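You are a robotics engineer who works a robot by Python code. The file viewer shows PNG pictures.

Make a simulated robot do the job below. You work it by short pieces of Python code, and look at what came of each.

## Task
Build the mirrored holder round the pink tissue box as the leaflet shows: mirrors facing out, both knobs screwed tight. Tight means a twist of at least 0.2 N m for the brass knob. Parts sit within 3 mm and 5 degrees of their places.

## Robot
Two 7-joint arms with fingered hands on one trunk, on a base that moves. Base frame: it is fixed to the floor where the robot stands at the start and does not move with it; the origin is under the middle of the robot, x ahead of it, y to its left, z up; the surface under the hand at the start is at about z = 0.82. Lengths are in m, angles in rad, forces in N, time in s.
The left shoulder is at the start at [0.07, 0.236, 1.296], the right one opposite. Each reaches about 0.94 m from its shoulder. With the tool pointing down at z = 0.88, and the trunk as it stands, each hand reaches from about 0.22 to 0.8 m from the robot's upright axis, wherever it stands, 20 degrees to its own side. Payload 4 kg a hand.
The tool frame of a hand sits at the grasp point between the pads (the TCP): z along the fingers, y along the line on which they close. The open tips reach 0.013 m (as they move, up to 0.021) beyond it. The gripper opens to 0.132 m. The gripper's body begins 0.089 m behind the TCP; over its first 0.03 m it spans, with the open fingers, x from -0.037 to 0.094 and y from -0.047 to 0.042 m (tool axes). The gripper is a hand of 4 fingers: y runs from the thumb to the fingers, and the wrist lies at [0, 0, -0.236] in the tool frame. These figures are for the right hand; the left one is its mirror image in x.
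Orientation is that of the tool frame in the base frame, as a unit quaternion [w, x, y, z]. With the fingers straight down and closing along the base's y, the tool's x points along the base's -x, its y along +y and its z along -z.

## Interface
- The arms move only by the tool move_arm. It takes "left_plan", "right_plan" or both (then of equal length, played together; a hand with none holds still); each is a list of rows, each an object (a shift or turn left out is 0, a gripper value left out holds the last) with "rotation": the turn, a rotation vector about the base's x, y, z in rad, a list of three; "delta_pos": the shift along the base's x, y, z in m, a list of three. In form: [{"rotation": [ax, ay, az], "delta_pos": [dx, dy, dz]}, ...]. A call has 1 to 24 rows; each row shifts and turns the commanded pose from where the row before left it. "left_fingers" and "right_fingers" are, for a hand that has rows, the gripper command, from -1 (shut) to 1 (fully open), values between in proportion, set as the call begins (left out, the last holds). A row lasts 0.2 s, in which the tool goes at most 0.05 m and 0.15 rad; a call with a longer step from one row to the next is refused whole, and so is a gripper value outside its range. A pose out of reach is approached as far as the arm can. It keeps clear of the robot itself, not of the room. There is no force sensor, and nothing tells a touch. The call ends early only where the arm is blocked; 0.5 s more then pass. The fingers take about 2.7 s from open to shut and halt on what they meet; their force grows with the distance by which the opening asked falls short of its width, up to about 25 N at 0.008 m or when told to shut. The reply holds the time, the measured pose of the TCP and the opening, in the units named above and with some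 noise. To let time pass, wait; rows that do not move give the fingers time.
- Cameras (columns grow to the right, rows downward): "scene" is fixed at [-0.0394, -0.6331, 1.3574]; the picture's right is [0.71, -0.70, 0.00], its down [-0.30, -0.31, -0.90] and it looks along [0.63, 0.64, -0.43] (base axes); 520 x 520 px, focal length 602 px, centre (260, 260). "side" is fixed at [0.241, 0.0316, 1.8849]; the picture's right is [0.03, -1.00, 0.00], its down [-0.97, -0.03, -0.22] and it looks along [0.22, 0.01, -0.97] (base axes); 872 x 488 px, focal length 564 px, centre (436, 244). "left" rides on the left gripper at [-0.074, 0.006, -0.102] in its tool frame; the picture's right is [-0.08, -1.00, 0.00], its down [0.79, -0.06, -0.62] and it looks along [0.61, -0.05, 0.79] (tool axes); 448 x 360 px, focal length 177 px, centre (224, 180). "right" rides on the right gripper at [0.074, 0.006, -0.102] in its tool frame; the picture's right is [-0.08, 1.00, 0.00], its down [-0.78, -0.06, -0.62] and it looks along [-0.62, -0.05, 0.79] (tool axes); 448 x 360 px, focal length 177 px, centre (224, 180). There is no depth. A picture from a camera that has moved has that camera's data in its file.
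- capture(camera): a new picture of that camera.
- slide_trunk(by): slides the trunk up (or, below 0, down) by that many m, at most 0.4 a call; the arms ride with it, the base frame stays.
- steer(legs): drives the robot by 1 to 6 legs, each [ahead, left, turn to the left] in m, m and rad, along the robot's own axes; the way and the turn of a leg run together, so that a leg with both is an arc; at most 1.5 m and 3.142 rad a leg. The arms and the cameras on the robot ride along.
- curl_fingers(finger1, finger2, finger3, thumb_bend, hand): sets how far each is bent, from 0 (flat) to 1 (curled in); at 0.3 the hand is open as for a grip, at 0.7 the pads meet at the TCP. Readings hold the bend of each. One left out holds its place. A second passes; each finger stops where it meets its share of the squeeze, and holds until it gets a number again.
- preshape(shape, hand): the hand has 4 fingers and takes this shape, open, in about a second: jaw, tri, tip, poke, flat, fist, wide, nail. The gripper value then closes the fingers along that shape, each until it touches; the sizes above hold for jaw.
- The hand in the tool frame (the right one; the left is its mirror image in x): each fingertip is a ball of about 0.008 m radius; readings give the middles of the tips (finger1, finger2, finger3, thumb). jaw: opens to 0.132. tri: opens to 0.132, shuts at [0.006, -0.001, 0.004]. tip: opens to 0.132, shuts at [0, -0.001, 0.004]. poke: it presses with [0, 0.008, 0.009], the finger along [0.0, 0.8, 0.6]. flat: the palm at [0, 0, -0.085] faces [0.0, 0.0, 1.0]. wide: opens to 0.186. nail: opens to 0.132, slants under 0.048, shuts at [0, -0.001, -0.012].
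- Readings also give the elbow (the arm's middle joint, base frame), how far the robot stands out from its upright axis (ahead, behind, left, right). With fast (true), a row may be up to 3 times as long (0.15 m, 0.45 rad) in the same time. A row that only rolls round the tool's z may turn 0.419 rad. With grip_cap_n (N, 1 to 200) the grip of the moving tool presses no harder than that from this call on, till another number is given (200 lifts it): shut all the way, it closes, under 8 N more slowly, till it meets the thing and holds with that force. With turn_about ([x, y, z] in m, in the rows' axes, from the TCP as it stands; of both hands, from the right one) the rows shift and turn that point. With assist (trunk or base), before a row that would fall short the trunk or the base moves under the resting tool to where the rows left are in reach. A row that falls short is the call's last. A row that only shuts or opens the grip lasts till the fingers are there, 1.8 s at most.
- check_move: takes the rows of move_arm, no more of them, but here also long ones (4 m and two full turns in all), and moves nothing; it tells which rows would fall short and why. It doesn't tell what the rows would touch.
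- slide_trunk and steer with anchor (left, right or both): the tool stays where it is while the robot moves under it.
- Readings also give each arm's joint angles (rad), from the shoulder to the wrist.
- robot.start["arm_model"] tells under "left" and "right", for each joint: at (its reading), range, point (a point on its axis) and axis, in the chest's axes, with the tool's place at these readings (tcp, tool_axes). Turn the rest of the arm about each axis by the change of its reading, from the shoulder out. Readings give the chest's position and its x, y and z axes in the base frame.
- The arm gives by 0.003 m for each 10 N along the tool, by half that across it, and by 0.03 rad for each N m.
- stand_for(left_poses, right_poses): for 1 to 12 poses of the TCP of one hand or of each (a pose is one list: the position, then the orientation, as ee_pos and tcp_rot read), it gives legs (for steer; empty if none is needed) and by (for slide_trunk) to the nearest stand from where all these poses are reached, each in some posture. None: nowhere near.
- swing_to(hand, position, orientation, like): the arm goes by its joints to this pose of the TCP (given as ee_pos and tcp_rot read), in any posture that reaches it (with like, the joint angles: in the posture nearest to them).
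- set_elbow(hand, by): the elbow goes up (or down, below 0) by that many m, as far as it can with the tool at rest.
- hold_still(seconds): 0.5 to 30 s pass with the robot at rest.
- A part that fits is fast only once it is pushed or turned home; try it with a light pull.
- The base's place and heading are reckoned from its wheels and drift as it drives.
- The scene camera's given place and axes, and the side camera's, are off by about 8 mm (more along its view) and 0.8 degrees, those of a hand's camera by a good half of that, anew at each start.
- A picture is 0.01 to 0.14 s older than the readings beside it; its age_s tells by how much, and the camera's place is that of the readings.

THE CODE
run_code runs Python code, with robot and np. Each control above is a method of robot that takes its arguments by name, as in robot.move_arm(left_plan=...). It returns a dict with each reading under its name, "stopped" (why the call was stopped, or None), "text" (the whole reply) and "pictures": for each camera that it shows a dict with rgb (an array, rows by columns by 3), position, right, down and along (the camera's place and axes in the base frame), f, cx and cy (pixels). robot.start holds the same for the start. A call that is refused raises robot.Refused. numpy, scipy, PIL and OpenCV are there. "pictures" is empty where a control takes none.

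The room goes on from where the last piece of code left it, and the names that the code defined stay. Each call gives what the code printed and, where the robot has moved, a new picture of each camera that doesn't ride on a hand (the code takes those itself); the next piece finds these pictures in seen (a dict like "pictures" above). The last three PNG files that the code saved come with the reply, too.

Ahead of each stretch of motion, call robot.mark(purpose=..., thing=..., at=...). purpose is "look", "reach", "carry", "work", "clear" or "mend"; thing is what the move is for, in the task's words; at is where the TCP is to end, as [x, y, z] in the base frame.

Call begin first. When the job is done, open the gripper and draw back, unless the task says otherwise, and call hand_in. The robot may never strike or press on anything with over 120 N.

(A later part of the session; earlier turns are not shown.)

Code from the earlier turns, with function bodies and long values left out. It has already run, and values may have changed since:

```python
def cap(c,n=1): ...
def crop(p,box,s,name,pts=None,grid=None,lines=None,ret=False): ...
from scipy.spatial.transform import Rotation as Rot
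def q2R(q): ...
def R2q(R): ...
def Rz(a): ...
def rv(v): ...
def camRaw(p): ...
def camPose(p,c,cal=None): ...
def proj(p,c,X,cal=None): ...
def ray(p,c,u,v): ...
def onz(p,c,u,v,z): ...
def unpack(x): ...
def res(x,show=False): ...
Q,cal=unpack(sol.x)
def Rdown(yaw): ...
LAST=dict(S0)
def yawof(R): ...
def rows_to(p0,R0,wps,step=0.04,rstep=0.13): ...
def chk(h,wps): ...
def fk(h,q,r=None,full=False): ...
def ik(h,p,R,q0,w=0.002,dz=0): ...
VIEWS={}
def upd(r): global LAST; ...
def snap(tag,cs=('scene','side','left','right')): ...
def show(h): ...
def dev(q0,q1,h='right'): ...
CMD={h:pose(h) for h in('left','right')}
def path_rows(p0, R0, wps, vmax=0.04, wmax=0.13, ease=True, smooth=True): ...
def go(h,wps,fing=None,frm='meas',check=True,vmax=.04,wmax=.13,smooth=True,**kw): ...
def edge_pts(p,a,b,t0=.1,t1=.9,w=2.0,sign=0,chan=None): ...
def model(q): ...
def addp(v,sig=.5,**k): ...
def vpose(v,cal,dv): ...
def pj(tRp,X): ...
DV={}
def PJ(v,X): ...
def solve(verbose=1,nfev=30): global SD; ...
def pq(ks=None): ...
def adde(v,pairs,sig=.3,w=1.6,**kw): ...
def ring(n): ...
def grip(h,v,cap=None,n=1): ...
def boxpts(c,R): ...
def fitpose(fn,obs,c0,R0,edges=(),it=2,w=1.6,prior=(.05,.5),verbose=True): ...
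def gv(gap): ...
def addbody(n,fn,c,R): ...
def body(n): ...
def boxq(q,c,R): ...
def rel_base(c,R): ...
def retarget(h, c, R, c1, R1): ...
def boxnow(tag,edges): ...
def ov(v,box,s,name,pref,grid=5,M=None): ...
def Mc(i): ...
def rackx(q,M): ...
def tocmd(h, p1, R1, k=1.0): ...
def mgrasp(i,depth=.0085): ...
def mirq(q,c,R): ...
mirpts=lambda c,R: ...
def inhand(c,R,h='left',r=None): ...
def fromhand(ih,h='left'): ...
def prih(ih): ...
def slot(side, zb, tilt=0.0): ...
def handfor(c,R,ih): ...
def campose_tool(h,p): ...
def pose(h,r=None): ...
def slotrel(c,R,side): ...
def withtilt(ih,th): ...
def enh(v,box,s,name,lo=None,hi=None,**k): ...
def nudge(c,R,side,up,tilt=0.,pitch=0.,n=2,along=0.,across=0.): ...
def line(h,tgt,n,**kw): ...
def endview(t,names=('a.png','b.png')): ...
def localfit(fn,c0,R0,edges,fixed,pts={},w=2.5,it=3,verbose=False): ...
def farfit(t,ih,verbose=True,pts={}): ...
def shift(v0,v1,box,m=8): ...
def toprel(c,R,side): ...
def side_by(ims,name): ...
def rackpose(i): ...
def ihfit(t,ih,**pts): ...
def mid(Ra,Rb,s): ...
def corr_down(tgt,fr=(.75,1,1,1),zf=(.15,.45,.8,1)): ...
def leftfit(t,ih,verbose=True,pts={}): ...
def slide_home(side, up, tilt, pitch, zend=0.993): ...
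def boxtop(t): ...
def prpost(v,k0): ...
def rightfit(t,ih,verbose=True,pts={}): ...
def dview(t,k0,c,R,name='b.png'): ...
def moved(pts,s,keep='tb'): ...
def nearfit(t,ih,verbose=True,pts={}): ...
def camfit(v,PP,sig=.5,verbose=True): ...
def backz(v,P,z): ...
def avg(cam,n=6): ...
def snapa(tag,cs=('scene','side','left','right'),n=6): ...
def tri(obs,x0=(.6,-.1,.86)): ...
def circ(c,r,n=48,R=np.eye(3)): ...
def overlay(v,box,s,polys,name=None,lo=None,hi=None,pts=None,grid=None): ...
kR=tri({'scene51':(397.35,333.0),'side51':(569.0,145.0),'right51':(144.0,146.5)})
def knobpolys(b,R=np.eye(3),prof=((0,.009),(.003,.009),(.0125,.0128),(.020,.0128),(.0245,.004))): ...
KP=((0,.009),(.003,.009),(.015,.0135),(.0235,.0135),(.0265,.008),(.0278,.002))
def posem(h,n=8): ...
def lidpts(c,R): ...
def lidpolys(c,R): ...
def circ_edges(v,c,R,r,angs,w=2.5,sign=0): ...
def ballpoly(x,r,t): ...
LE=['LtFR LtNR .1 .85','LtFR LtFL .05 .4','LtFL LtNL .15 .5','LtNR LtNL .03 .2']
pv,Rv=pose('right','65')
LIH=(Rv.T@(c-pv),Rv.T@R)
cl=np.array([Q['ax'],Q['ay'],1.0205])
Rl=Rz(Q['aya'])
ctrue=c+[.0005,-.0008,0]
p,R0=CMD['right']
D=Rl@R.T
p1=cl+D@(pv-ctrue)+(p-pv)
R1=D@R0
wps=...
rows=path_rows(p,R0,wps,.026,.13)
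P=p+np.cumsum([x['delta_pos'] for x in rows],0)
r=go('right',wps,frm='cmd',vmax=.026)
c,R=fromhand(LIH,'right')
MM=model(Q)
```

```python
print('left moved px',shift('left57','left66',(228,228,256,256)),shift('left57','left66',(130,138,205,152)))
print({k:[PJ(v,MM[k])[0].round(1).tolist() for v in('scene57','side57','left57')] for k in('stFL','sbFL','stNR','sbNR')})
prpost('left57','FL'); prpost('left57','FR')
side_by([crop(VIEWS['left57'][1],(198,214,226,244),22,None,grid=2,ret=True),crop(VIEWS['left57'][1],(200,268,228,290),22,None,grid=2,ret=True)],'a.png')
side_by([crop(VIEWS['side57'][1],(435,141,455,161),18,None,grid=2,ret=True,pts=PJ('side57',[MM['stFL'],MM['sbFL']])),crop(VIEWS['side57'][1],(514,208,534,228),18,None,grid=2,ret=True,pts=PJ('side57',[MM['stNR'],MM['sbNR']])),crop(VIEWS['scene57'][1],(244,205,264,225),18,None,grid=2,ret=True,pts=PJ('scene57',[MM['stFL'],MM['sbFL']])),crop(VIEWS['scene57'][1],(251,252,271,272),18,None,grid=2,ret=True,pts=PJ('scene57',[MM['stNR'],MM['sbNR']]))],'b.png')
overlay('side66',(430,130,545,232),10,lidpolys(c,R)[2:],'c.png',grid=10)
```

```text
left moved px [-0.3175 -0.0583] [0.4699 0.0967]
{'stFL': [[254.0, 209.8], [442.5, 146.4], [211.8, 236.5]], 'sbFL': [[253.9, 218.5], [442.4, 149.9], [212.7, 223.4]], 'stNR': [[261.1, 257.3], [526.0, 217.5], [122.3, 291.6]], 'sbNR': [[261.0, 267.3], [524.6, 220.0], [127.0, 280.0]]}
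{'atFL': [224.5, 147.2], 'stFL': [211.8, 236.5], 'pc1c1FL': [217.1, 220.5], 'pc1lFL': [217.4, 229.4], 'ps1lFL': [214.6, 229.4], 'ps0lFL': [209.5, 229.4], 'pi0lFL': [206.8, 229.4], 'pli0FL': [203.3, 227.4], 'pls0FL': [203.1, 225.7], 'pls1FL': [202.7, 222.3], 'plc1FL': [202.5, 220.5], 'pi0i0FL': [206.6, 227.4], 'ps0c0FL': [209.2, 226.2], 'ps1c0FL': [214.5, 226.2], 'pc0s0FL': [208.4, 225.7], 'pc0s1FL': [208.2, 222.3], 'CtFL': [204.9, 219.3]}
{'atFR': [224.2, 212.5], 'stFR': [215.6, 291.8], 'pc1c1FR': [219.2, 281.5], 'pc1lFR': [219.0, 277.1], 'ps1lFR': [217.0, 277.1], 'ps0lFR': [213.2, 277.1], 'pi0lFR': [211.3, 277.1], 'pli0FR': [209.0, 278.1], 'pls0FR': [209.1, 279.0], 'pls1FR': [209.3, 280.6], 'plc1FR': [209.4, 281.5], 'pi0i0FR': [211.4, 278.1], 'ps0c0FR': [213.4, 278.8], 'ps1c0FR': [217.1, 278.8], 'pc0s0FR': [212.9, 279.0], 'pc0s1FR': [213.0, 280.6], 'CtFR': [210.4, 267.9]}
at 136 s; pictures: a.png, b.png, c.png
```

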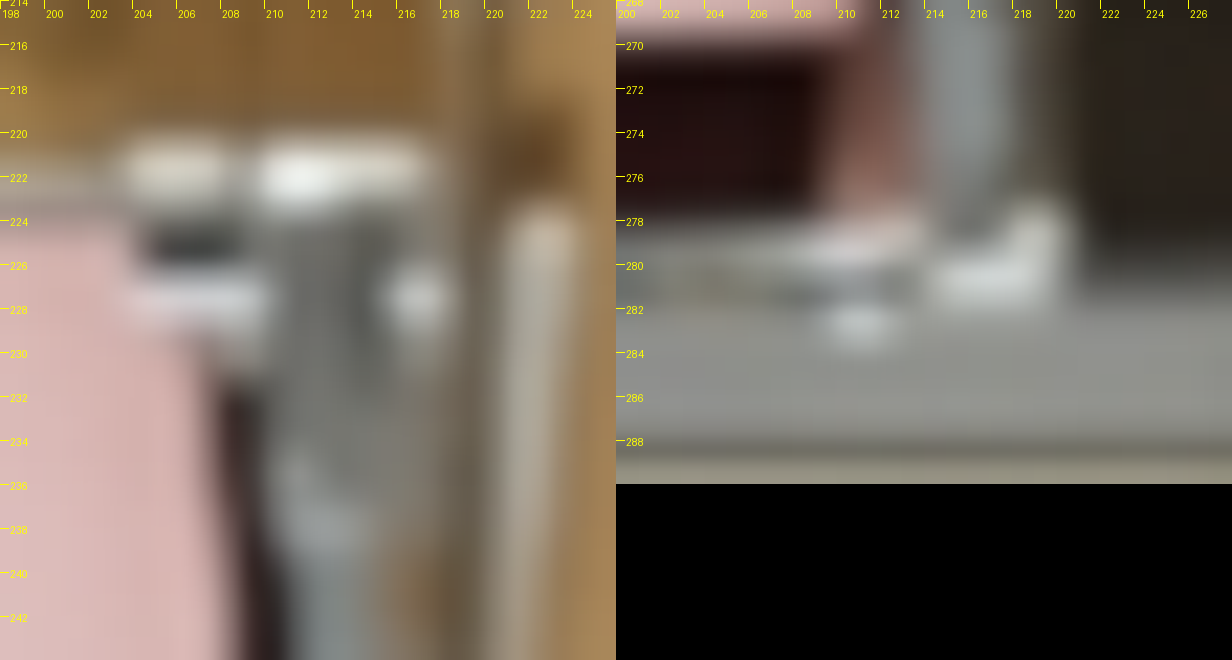

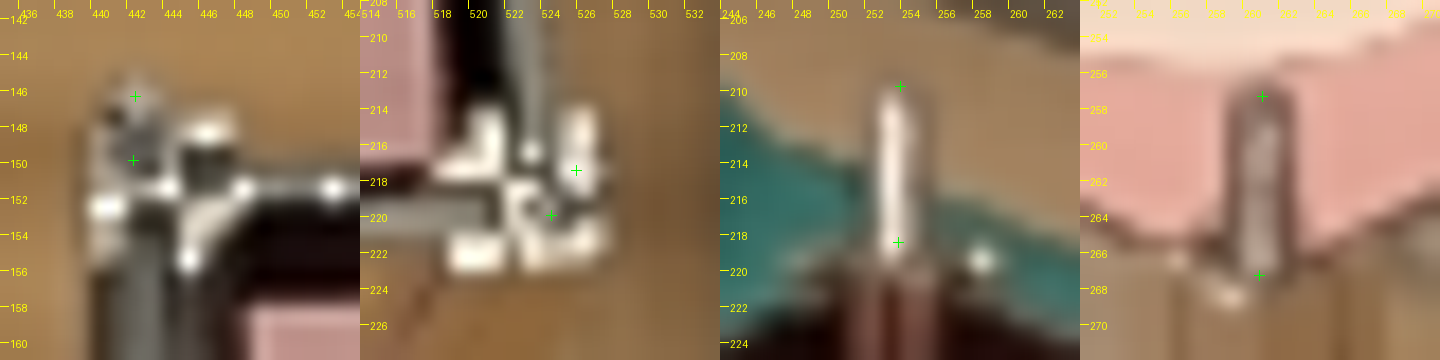

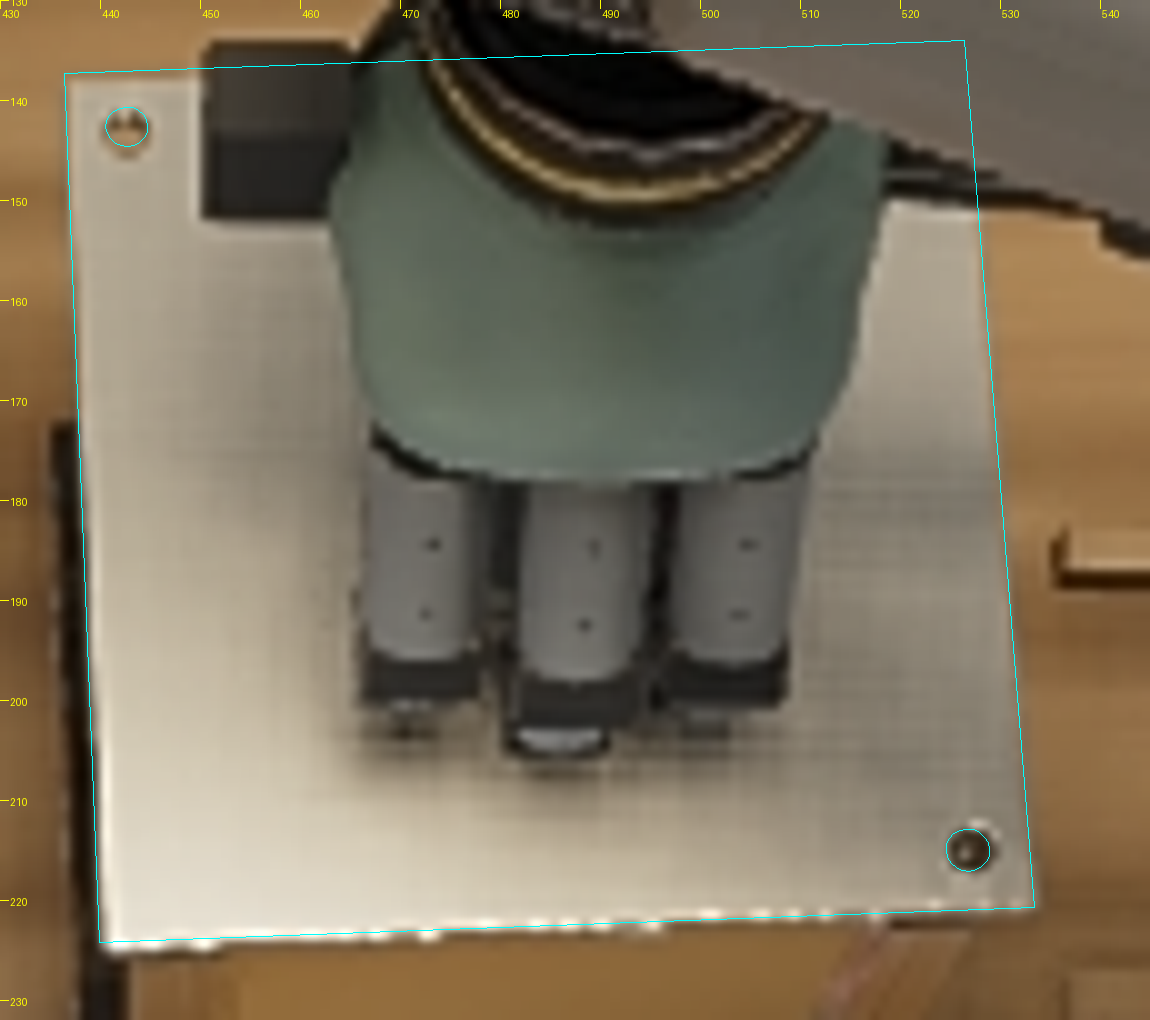

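```python
def lidrel(c,R):
    M=lidpts(c,R); MM=model(Q)
    print('FL hole-stud mm',(1e3*(M['LgFL']-MM['stFL'])).round(2),'NR',(1e3*(M['LgNR']-MM['stNR'])).round(2),'rot',Rot.from_matrix(R@Rz(-Q['aya'])).as_rotvec())
def lidfit(t,c,R,pts={},verbose=True):
    return localfit(lidpts,c,R,{'scene'+t:['LbNL LbNR .25 .9','LbNR LbFR .08 .7','LtFR LtFL .05 .3','LtNL LtFL .3 .42'],'side'+t:['LtNL LtFL .05 .9','LbNL LbNR .1 .75','LtNR LtFR .1 .7','LtFL LtFR .02 .13'],
       'left'+t:['LbFL LbNL .12 .35','LtFL LtFR .05 .7']},{'left'+t:['atNL atFL .3 .8']},pts=pts,verbose=verbose)
side_by([crop(VIEWS['left66'][1],(200,216,228,256),20,None,grid=2,ret=True),enh('left66',(200,216,228,256),20,None,lo=20,hi=150,grid=2,ret=True)],'a.png')
P66={'left66':{'sbFL':(212.4,223.6,.6),'pc1c1FL':(216.9,220.7,.5),'LhFL':(212.4,248.6,.5)},'side66':{'LhFL':(442.6,143.5,.4),'LhNR':(527.0,215.0,.4)},'scene66':{'LhNR':(261.0,248.4,.4)}}
c1,R1=lidfit('66',c,R,P66); lidrel(c1,R1); print(DV['left66'])
```

```text
left66 {'sbFL': [0.6, 0.1], 'pc1c1FL': [0.5, 0.1], 'LhFL': [0.1, -0.5]}
side66 {'LhFL': [-0.0, -0.4], 'LhNR': [-0.1, -0.1]}
scene66 {'LhNR': [0.5, 0.7]}
   scene66 LbNL LbNR [0.4 0.3 0.2 0.1 0. ]
   scene66 LbNR LbFR [-0.   0.   0.2  0.5]
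   scene66 LtFR LtFL [-0.1  0.4]
   scene66 LtNL LtFL [ 0.  -0.1]
   side66 LtNL LtFL [ 0.1  0.1  0.1 -0.   0.4  0.2]
   side66 LbNL LbNR [-0.5 -0.3 -0.6 -0.4 -0.5 -0.5]
   side66 LtNR LtFR [-0.4 -0.1 -0.1 -0.1 -0.2]
   side66 LtFL LtFR [0.4 0.6]
   left66 LbFL LbNL [ 0.1 -0.  -0.1]
   left66 LtFL LtFR [ 0.4 -0.3 -0.5 -0.2]
   left66 atNL atFL [-0.6 -0.7 -0.   0.1]
FL hole-stud mm [0.97 0.04 7.29] NR [0.79 0.38 7.97] rot [-0.004   0.0011 -0.0019]
[ 0.0015 -0.0018 -0.     -0.0012 -0.      0.0004]
at 136 s; pictures: a.png
```

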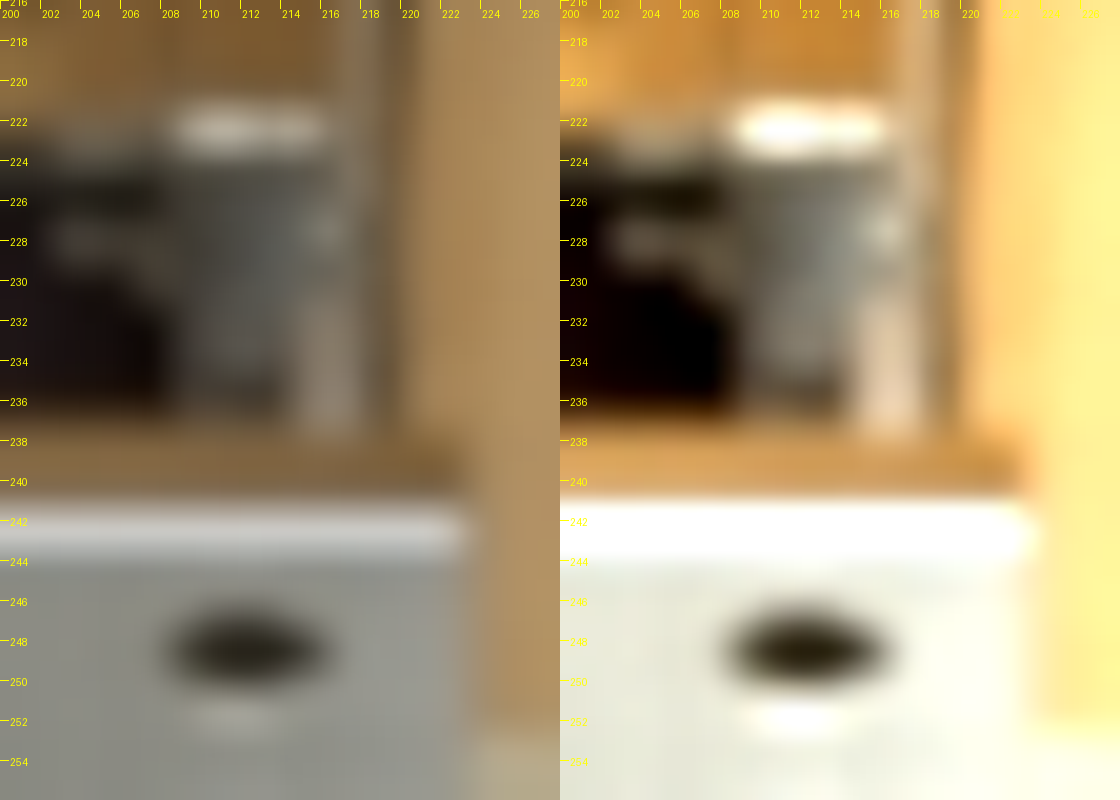

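```python
def corr_down2(h,tgt,fr=(.75,1,1,1),zf=(.15,.45,.8,1),**kw):
    p0,R0=CMD[h]; p1,R1=tgt; d=p1-p0; a=Rot.from_matrix(R1@R0.T).as_rotvec(); print('move mm',1e3*d,'mrad',1e3*a)
    df=np.diff(np.r_[0,fr]); dz=np.diff(np.r_[0,zf])
    rows=[dict(delta_pos=[d[0]*f,d[1]*f,d[2]*z],rotation=(a*f).tolist()) for f,z in zip(df,dz)]
    r=upd(robot.move_arm(**{h+'_plan':rows},**kw)); CMD[h]=(p1,R1); show(h); return r
p,R0=CMD['right']
r=corr_down2('right',(p+[-.0010,-.0002,-.0062],rv([.003,0,.0015])@R0),fr=(.8,1,1),zf=(.25,.65,1))
snapa('67')
c,R=lidfit('67',c1+[-.001,0,-.0062],R1,{'left67':{'sbFL':(212.4,223.6,.6),'pc1c1FL':(216.9,220.7,.5)}},verbose=False); lidrel(c,R)
side_by([crop(VIEWS['right67'][1],(326,6,366,42),16,None,grid=4,ret=True),crop(VIEWS['left67'][1],(200,216,228,252),16,None,grid=2,ret=True)],'a.png')
side_by([crop(VIEWS['side67'][1],(433,135,453,155),24,None,grid=2,ret=True,pts=PJ('side67',[MM['stFL']])),crop(VIEWS['side67'][1],(516,207,536,227),24,None,grid=2,ret=True,pts=PJ('side67',[MM['stNR']])),crop(VIEWS['scene67'][1],(251,248,271,268),24,None,grid=2,ret=True,pts=PJ('scene67',[MM['stNR']]))],'b.png')
```

```text
move mm [-1.  -0.2 -6.2] mrad [ 3.  -0.   1.5]
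right [ 0.5593 -0.0309  1.0273] yaw 1.5937 z [-0.0315 -0.006  -0.9995] gap 0.0441 q [1.967, 0.145, -2.033, 1.478, -1.218, 0.449, -0.278] t 137.2 stopped None
FL hole-stud mm [-0.23  0.24  1.57] NR [ 0.4  -0.11  2.03] rot [-0.0004  0.0034  0.0038]
at 137 s; pictures: scene, side, a.png, b.png
```

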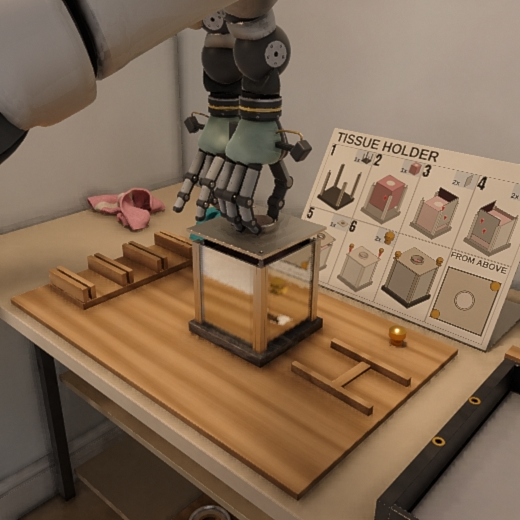

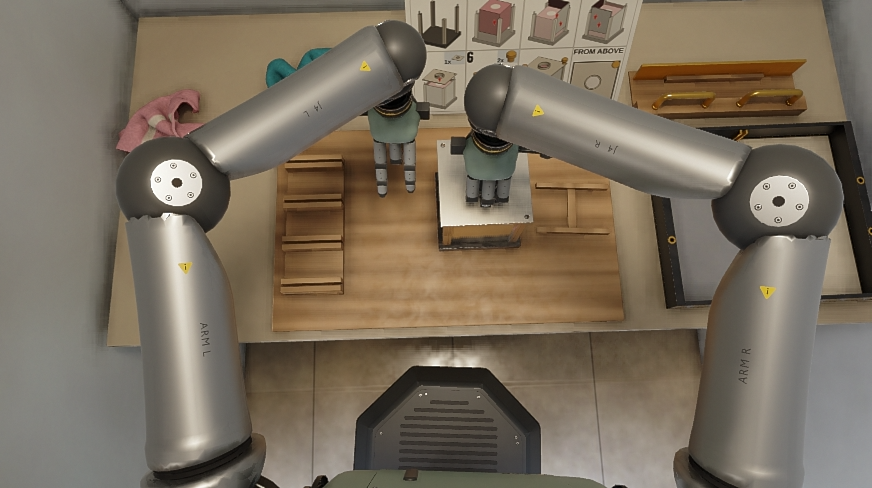

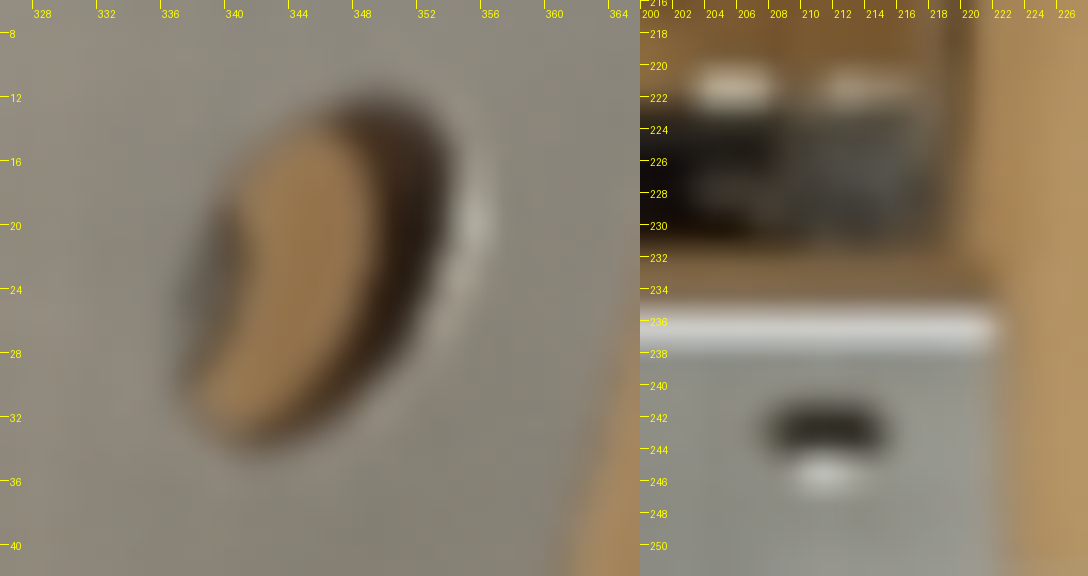

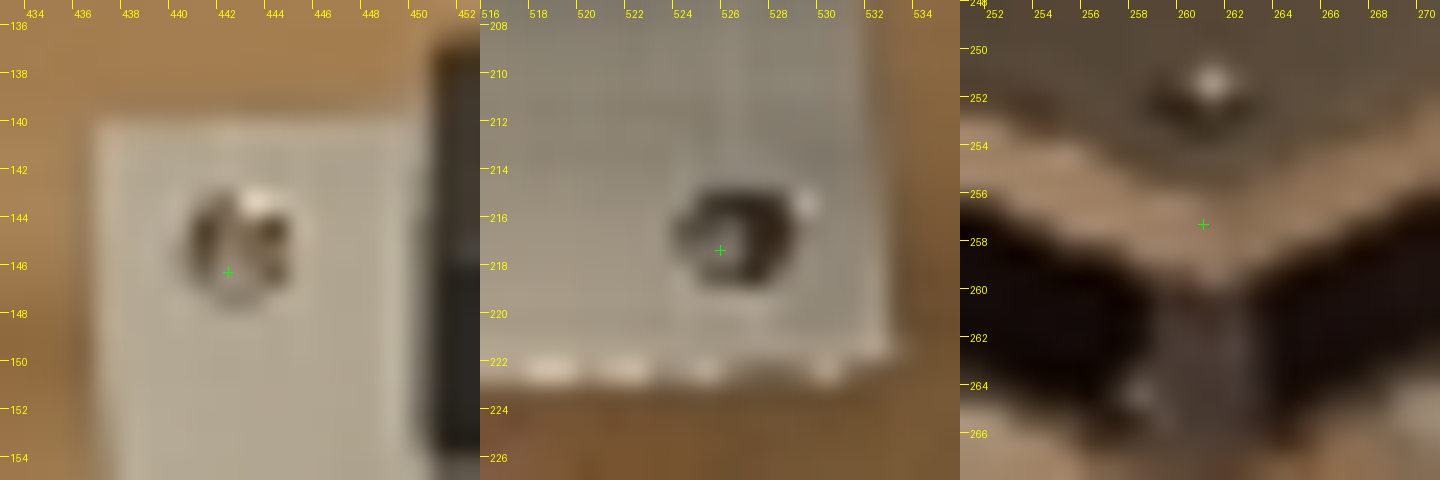

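```python
p,R0=CMD['right']
r=line('right',(p+[0,0,-.007],R0),3)
snapa('68')
c,R=lidfit('68',c+[0,0,-.007],R,{'left68':{'pc1c1FL':(216.9,220.7,.5)}},verbose=False); lidrel(c,R)
print('err',pose('right')[0]-CMD['right'][0])
side_by([crop(VIEWS['right68'][1],(326,6,366,42),16,None,grid=4,ret=True),crop(VIEWS['left68'][1],(200,216,228,252),16,None,grid=2,ret=True)],'a.png')
crop(VIEWS['scene68'][1],(180,190,335,290),8,'b.png',grid=10)
```

```text
move mm [ 0.  0. -7.] mrad [0. 0. 0.]
right [ 0.5591 -0.0321  1.0202] yaw 1.5941 z [-0.0291 -0.0042 -0.9996] gap 0.0441 q [1.953, 0.143, -2.037, 1.477, -1.21, 0.436, -0.278] t 138.2 stopped None
FL hole-stud mm [-0.   -0.32 -4.79] NR [ 0.7  -0.74 -4.84] rot [0.001  0.0007 0.0044]
err [-0.0003  0.0004 -0.0009]
at 138 s; pictures: scene, side, a.png, b.png
```

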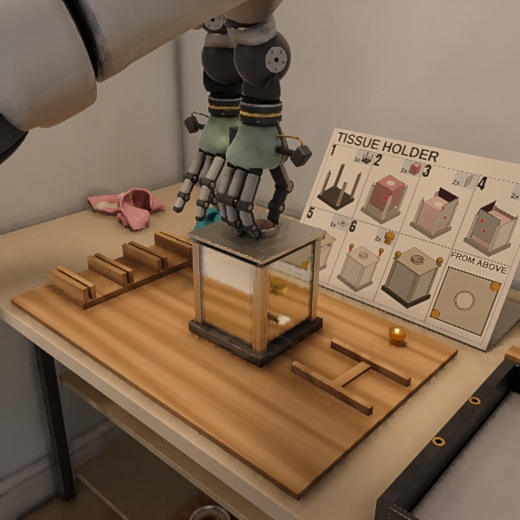

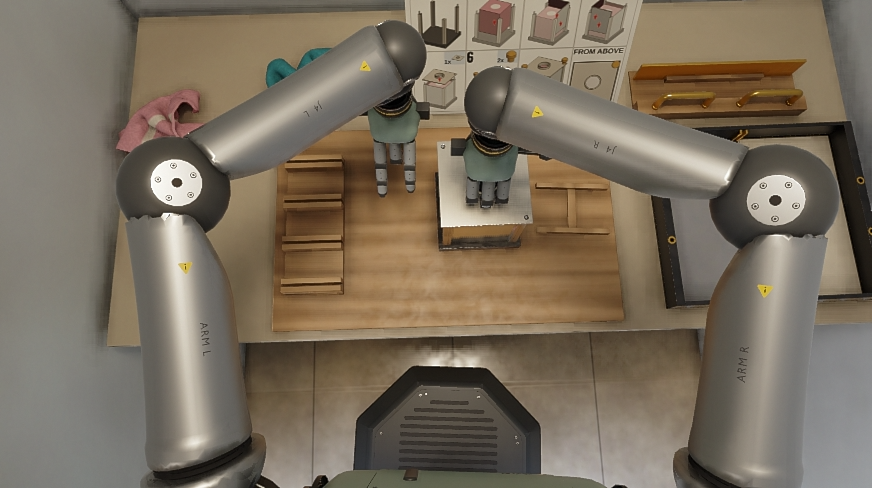

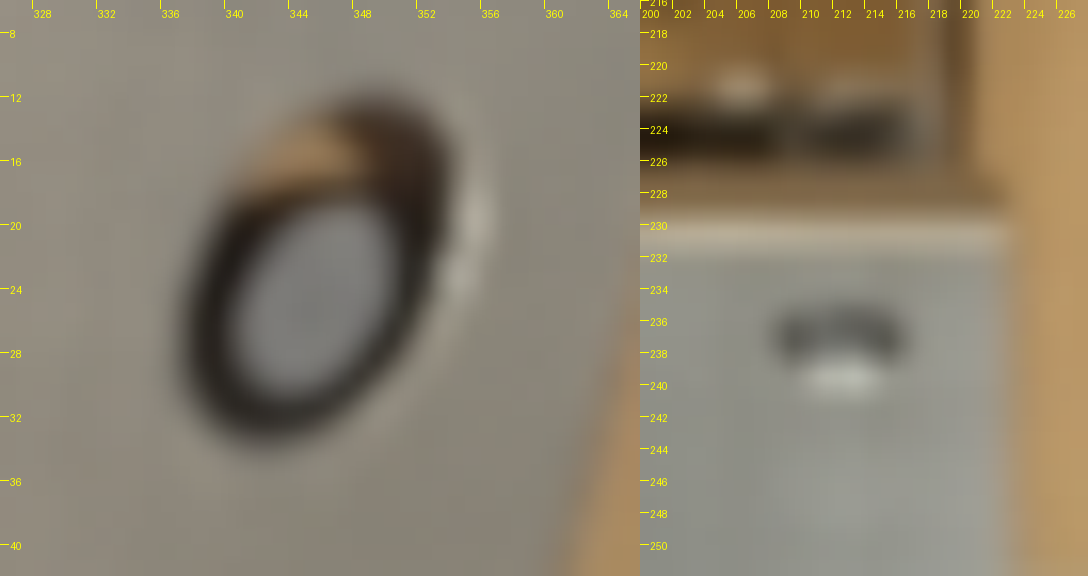

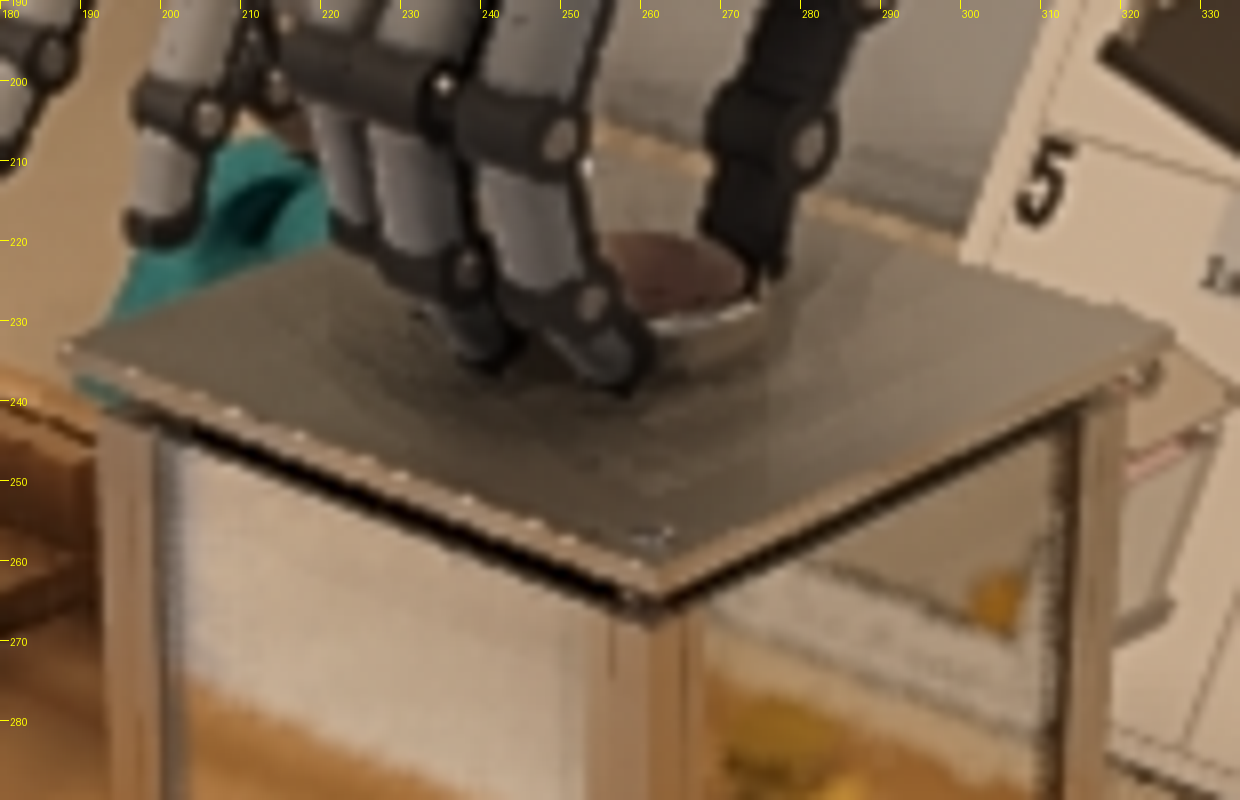

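```python
p,R0=CMD['right']
r=corr_down2('right',(p+[-.0002,.0004,-.0118],R0),fr=(.5,1,1,1),zf=(.3,.62,.86,1))
snapa('69')
c,R=localfit(lidpts,c+[0,0,-.0105],R,{'scene69':['LtNL LtNR .25 .9','LtNR LtFR .08 .7','LtFR LtFL .05 .3','LtNL LtFL .05 .2'],'side69':['LtNL LtFL .05 .9','LtNL LtNR .1 .75','LtNR LtFR .1 .7','LtFL LtFR .02 .13']},{},verbose=True); lidrel(c,R); print(c)
print('err',pose('right')[0]-CMD['right'][0])
side_by([crop(VIEWS['right69'][1],(326,2,376,42),14,None,grid=4,ret=True),crop(VIEWS['left69'][1],(196,206,232,246),14,None,grid=2,ret=True)],'a.png')
crop(VIEWS['scene69'][1],(180,190,335,290),8,'b.png',grid=10)
```

```text
move mm [ -0.2   0.4 -11.8] mrad [0. 0. 0.]
right [ 0.5589 -0.0313  1.0105] yaw 1.6007 z [-0.0232 -0.0025 -0.9997] gap 0.0441 q [1.937, 0.145, -2.042, 1.484, -1.197, 0.414, -0.278] t 139.5 stopped None
   scene69 LtNL LtNR [-0.2 -0.  -0.2 -0.3 -0.1]
   scene69 LtNR LtFR [-0.1  0.5  0.1 -0. ]
   scene69 LtFR LtFL [0.1]
   scene69 LtNL LtFL [ 0.2 -0.1]
   side69 LtNL LtFL [ 0.   0.1 -0.1  0.1  0.1  0.5]
   side69 LtNL LtNR [-0.1  0.2  0.   0.2  0.1]
   side69 LtNR LtFR [-0.4 -0.3 -0.2  0.  -0.2]
   side69 LtFL LtFR [ 0.1 -0. ]
FL hole-stud mm [ -0.38  -0.49 -14.82] NR [  0.05  -0.66 -13.08] rot [-0.007   0.0064  0.0024]
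[ 0.5588 -0.0323  0.9982]
err [-0.0003  0.0008  0.0011]
at 139 s; pictures: scene, side, a.png, b.png
```

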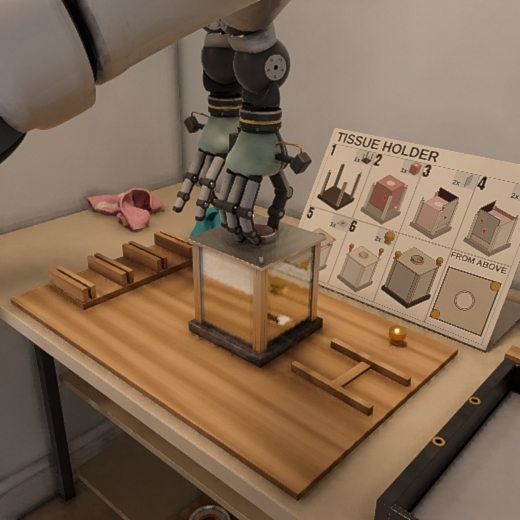

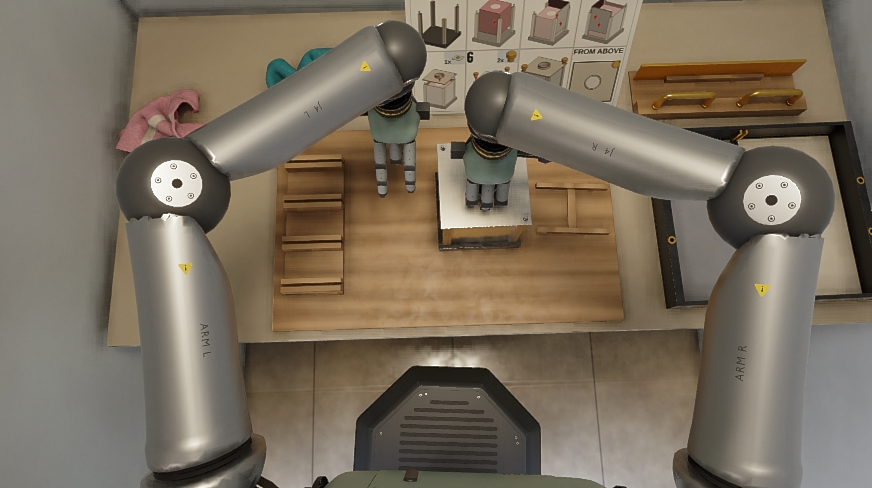

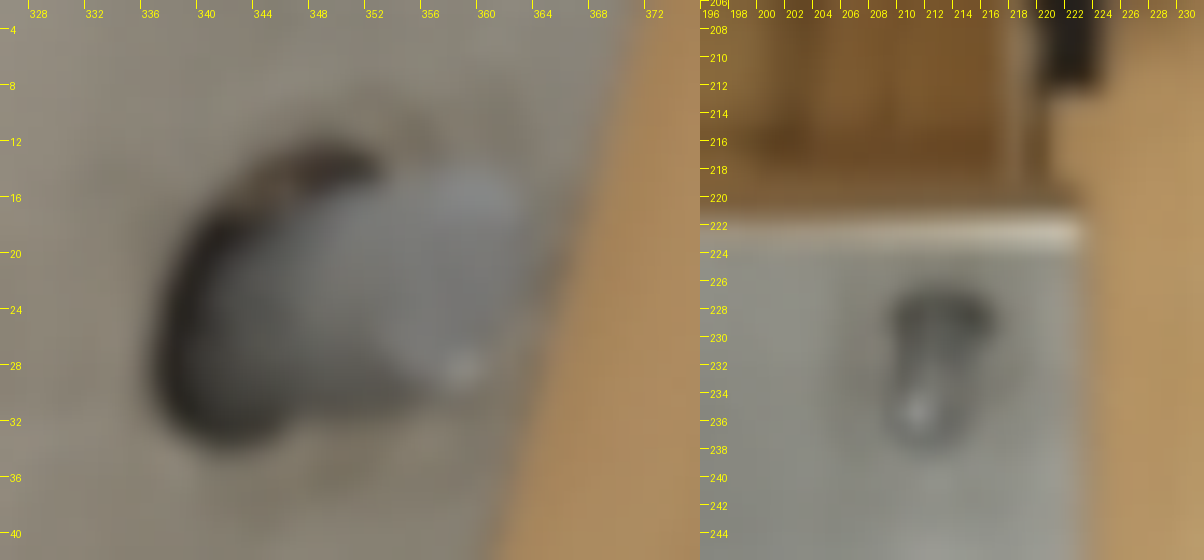

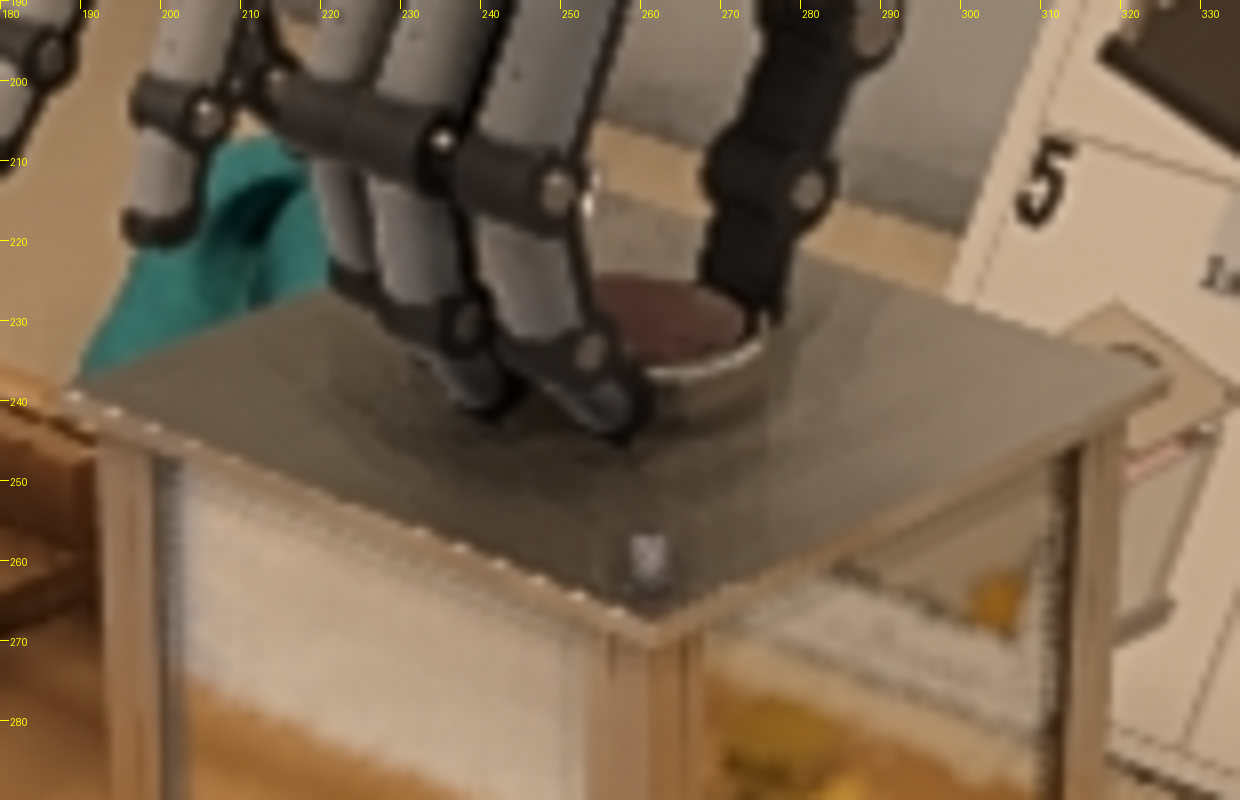

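```python
LIDZ=.998
kR=tri({'right59':(88,194),'right62':(66.5,178),'scene51':(397.35,333.0),'side51':(569.0,145.0)},kR)
print(backz('side69',(608,185),.848),backz('side69',(536,185),.848))
kR=np.array([.6932,-.2118,.8535])
p,R0=CMD['right']; Rk2=Rdown(2.9)
above=np.array([kR[0],kR[1],.955])
wps=[(p+[0,0,.035],R0),(np.array([.60,-.11,1.06]),mid(R0,Rk2,.3)),(np.array([.67,-.2,1.03]),mid(R0,Rk2,.8)),(above,Rk2)]
rows=path_rows(p,R0,wps+[(np.array([kR[0],kR[1],.857]),Rk2)],.045,.14); print(len(rows))
print(robot.check_move(right_plan=rows)['text'])
```

```text
[ 0.6951 -0.2121  0.8489] [-0.83  1.79  0.57 -0.48  0.69  1.89 -0.24  0.58]
[[ 0.6152 -0.2868  0.848 ]] [[ 0.6113 -0.1464  0.848 ]]
14
every row is in reach
right fingertips at the last pose, as now bent (base frame): [[0.71, -0.239, 0.851], [0.685, -0.243, 0.851], [0.665, -0.227, 0.851], [0.701, -0.177, 0.854]]
at 139 s; pictures: scene, side
```

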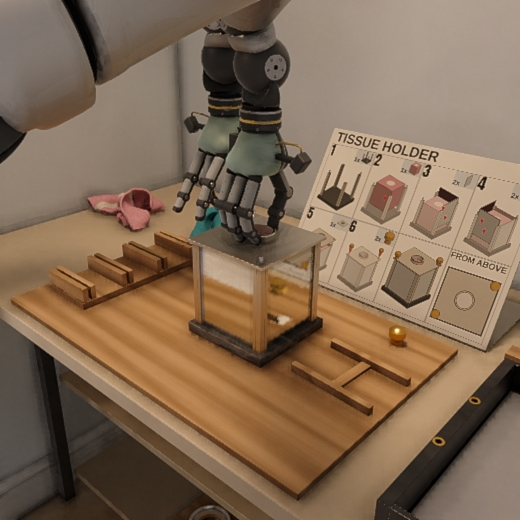

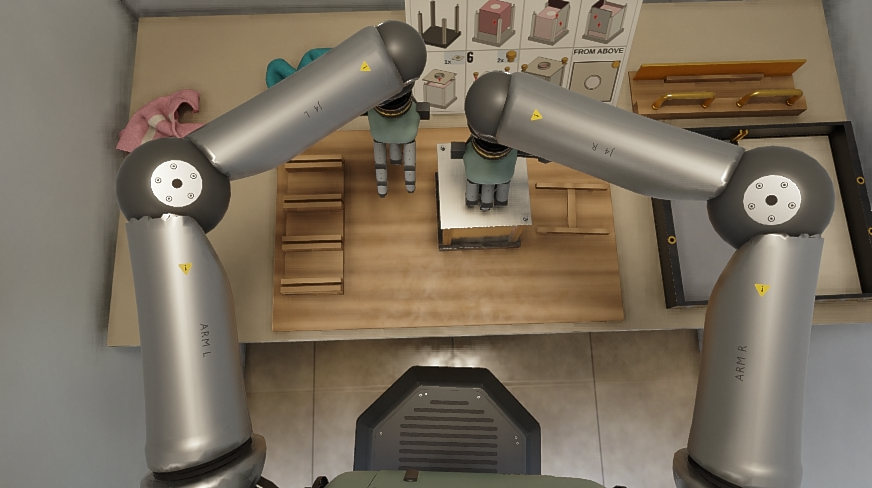

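```python
robot.mark(purpose='clear',thing='lid',at=(p+[0,0,.035]).tolist())
r=grip('right',gv(.066))
assert r['right_finger_gap']>.058
robot.mark(purpose='reach',thing='right brass knob',at=[kR[0],kR[1],.857])
r=go('right',wps,frm='cmd',vmax=.045,wmax=.14)
r=upd(robot.preshape(shape='tip',hand='right')); print(r['right_fingertips'],r['right_bend'],r['right_finger_gap'])
snapa('70')
u=PJ('right70',kR)[0]; print(u); box=(int(u[0])-22,int(u[1])-24,int(u[0])+22,int(u[1])+20)
bR=np.array([kR[0],kR[1],Q['zb']])
side_by([crop(VIEWS['right70'][1],box,15,None,grid=4,ret=True),overlay('right70',box,15,knobpolys(bR,prof=KP))],'a.png')
crop(VIEWS['scene70'][1],(170,170,340,290),8,'b.png',grid=10)
```

```text
right [ 0.559  -0.0318  1.012 ] yaw 1.5975 z [-0.0187 -0.0027 -0.9998] gap 0.0719 q [1.936, 0.147, -2.04, 1.485, -1.196, 0.408, -0.272] t 141.2 stopped None
[0.5, 0.5, 0.49, 0.47] [[0.0229, 0.0408, 0.0049], [-0.0001, 0.0415, 0.0048], [-0.0225, 0.0421, 0.0045], [-0.0003, -0.051, 0.0035]]
12 rows; err mm [ 1.5028 -0.8652 -0.6531] mrad [-0.3925  0.7954  4.1975]
right [ 0.6947 -0.2127  0.9543] yaw 2.9042 z [-0.0008 -0.0004 -1.    ] gap 0.0644 q [1.773, 0.211, -2.293, 0.899, -1.127, 0.565, -2.159] t 144.1 stopped None
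[[0.0223, 0.0972, -0.0069], [0.0001, 0.0729, 0.0054], [-0.0233, 0.0965, -0.0064], [0.0001, -0.0732, 0.0041]] [0.06, 0.3, 0.09, 0.32] 0.1308
[225.5466 117.4073]
at 145 s; pictures: scene, side, a.png, b.png
```

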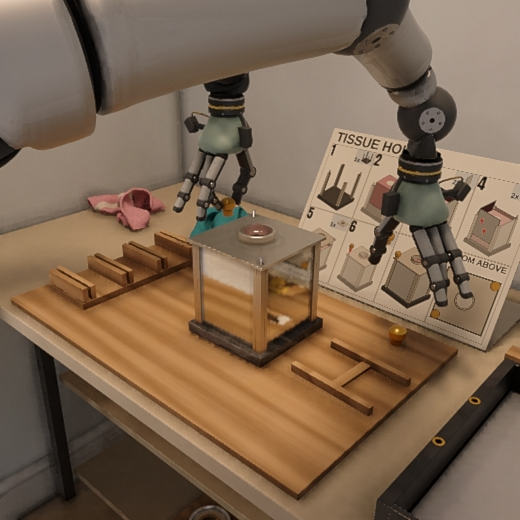

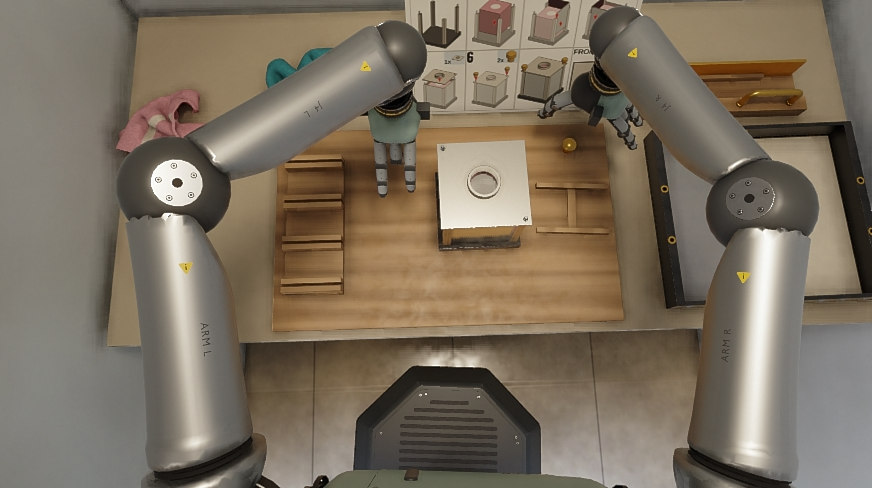

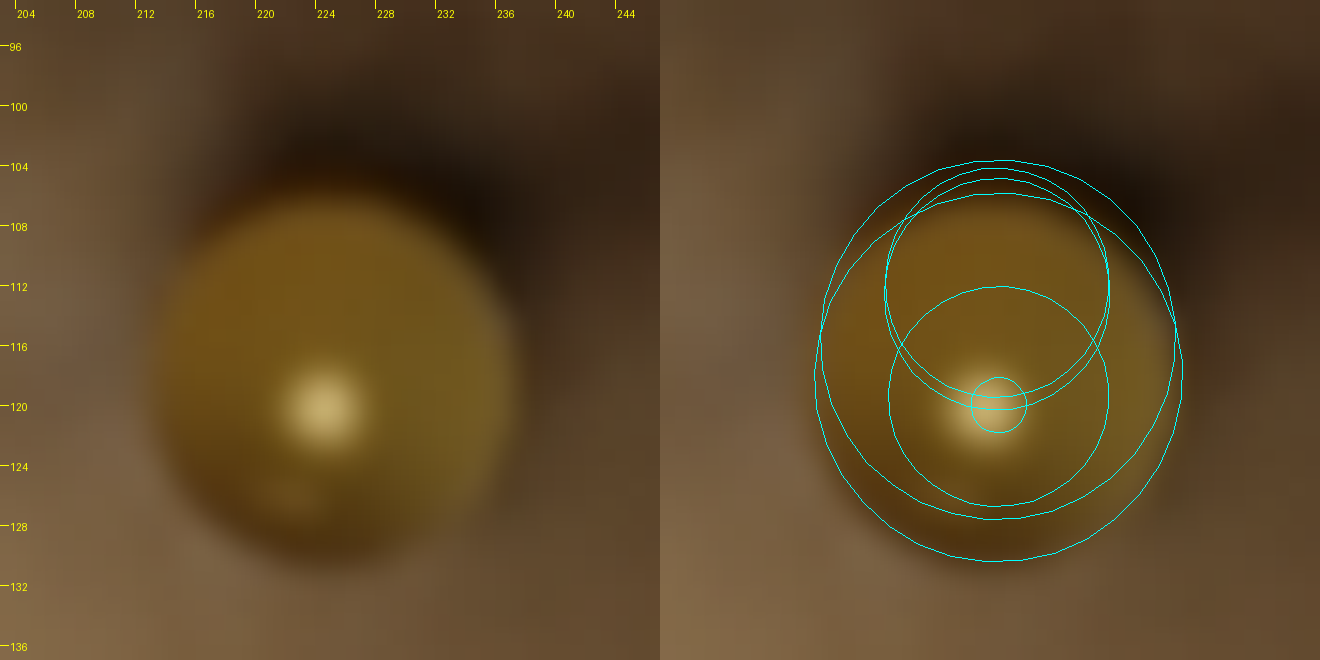

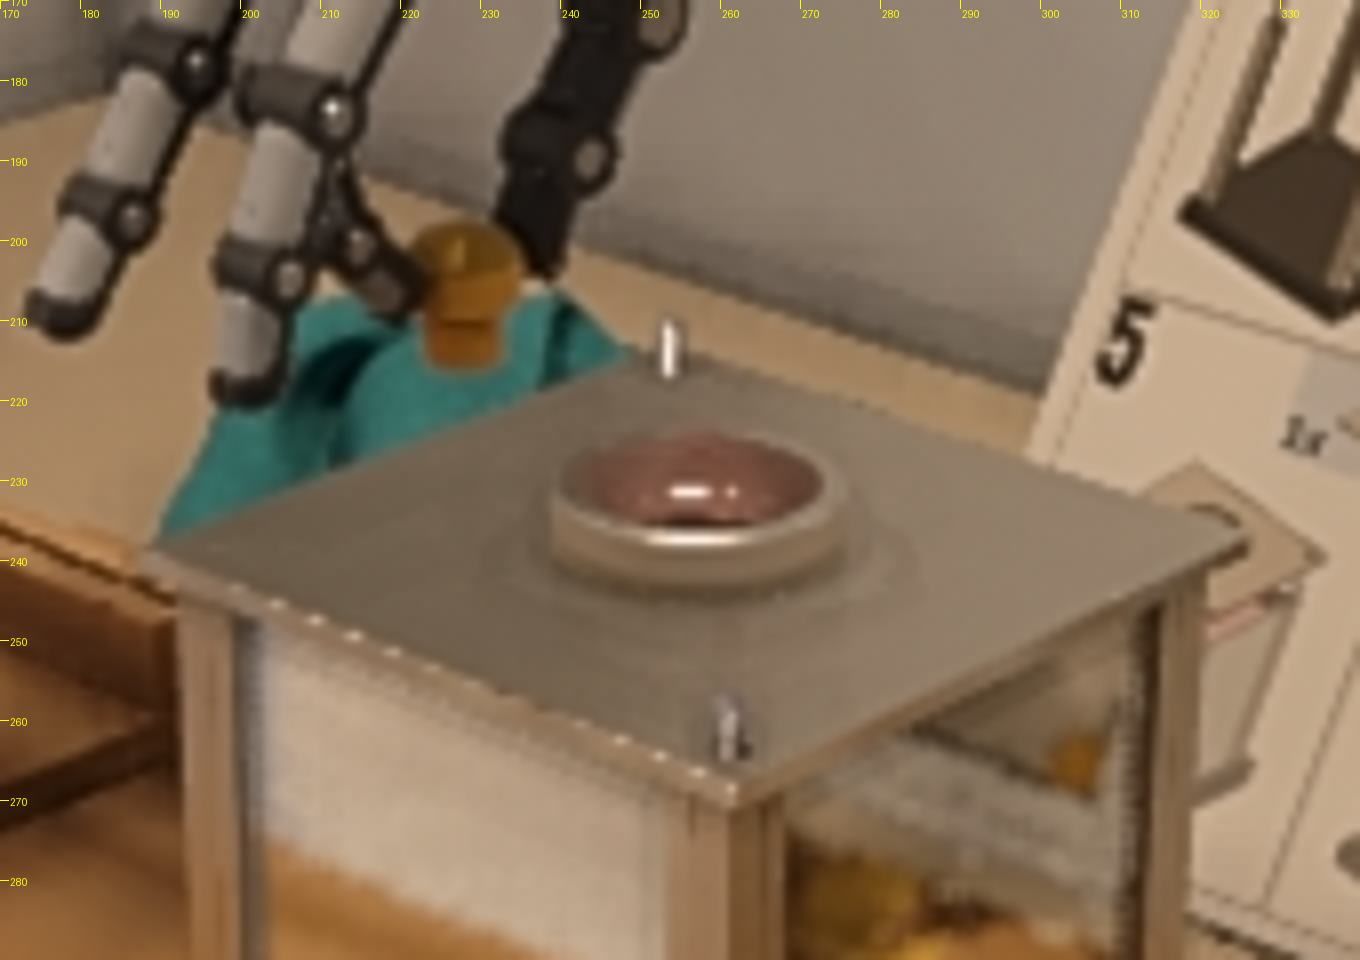

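```python
pv,Rv=pose('right','70')
k=backz('right70',(224.9,118.5),Q['zb']+.0235)[0]; print(k,Rv.T@(k-pv))
kR=np.array([(k[0]+.6932)/2,(k[1]-.2118)/2,.8535]); bR=np.array([kR[0],kR[1],Q['zb']])
g=np.array([k[0],k[1],.8577])-Rk2@[-.0005,-.0015,0]
p,R0=CMD['right']; gt=g+(p-pv); gt[2]=.8577+.0008; print(g,gt,p-pv)
r=go('right',[(np.array([gt[0],gt[1],.90]),Rk2),(gt+[0,0,.01],Rk2),(gt,Rk2)],fing=gv(.033),frm='cmd',vmax=.014,grip_cap_n=7)
snapa('71')
print(LAST['right_fingertips'],pose('right')[0]-g)
u=PJ('right71',kR)[0]; print(u); box=(170,125,280,205)
overlay('right71',box,10,knobpolys(bR,prof=KP),'a.png',grid=10)
crop(VIEWS['scene71'][1],(360,280,450,370),10,'b.png',grid=10)
```

```text
[ 0.6936 -0.2112  0.8577] [-0.0008 -0.0004  0.0977]
[ 0.6937 -0.2127  0.8577] [ 0.6927 -0.2127  0.8585] [-0.0011  0.0001 -0.0004]
8 rows; err mm [ 0.333   1.7581 -0.294 ] mrad [ 7.0931 -2.2856  0.122 ]
right [ 0.693  -0.2109  0.8582] yaw 2.9001 z [ 0.0023  0.0071 -1.    ] gap 0.0355 q [1.564, 0.168, -2.269, 0.73, -1.042, 0.496, -2.199] t 147.3 stopped None
[[0.0242, 0.101, -0.0118], [-0.0003, 0.0231, 0.005], [-0.0223, 0.1015, -0.0124], [-0.0003, -0.0309, 0.0043]] [-0.0007  0.0018  0.0005]
[226.4968 162.8233]
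at 147 s; pictures: scene, side, a.png, b.png
```

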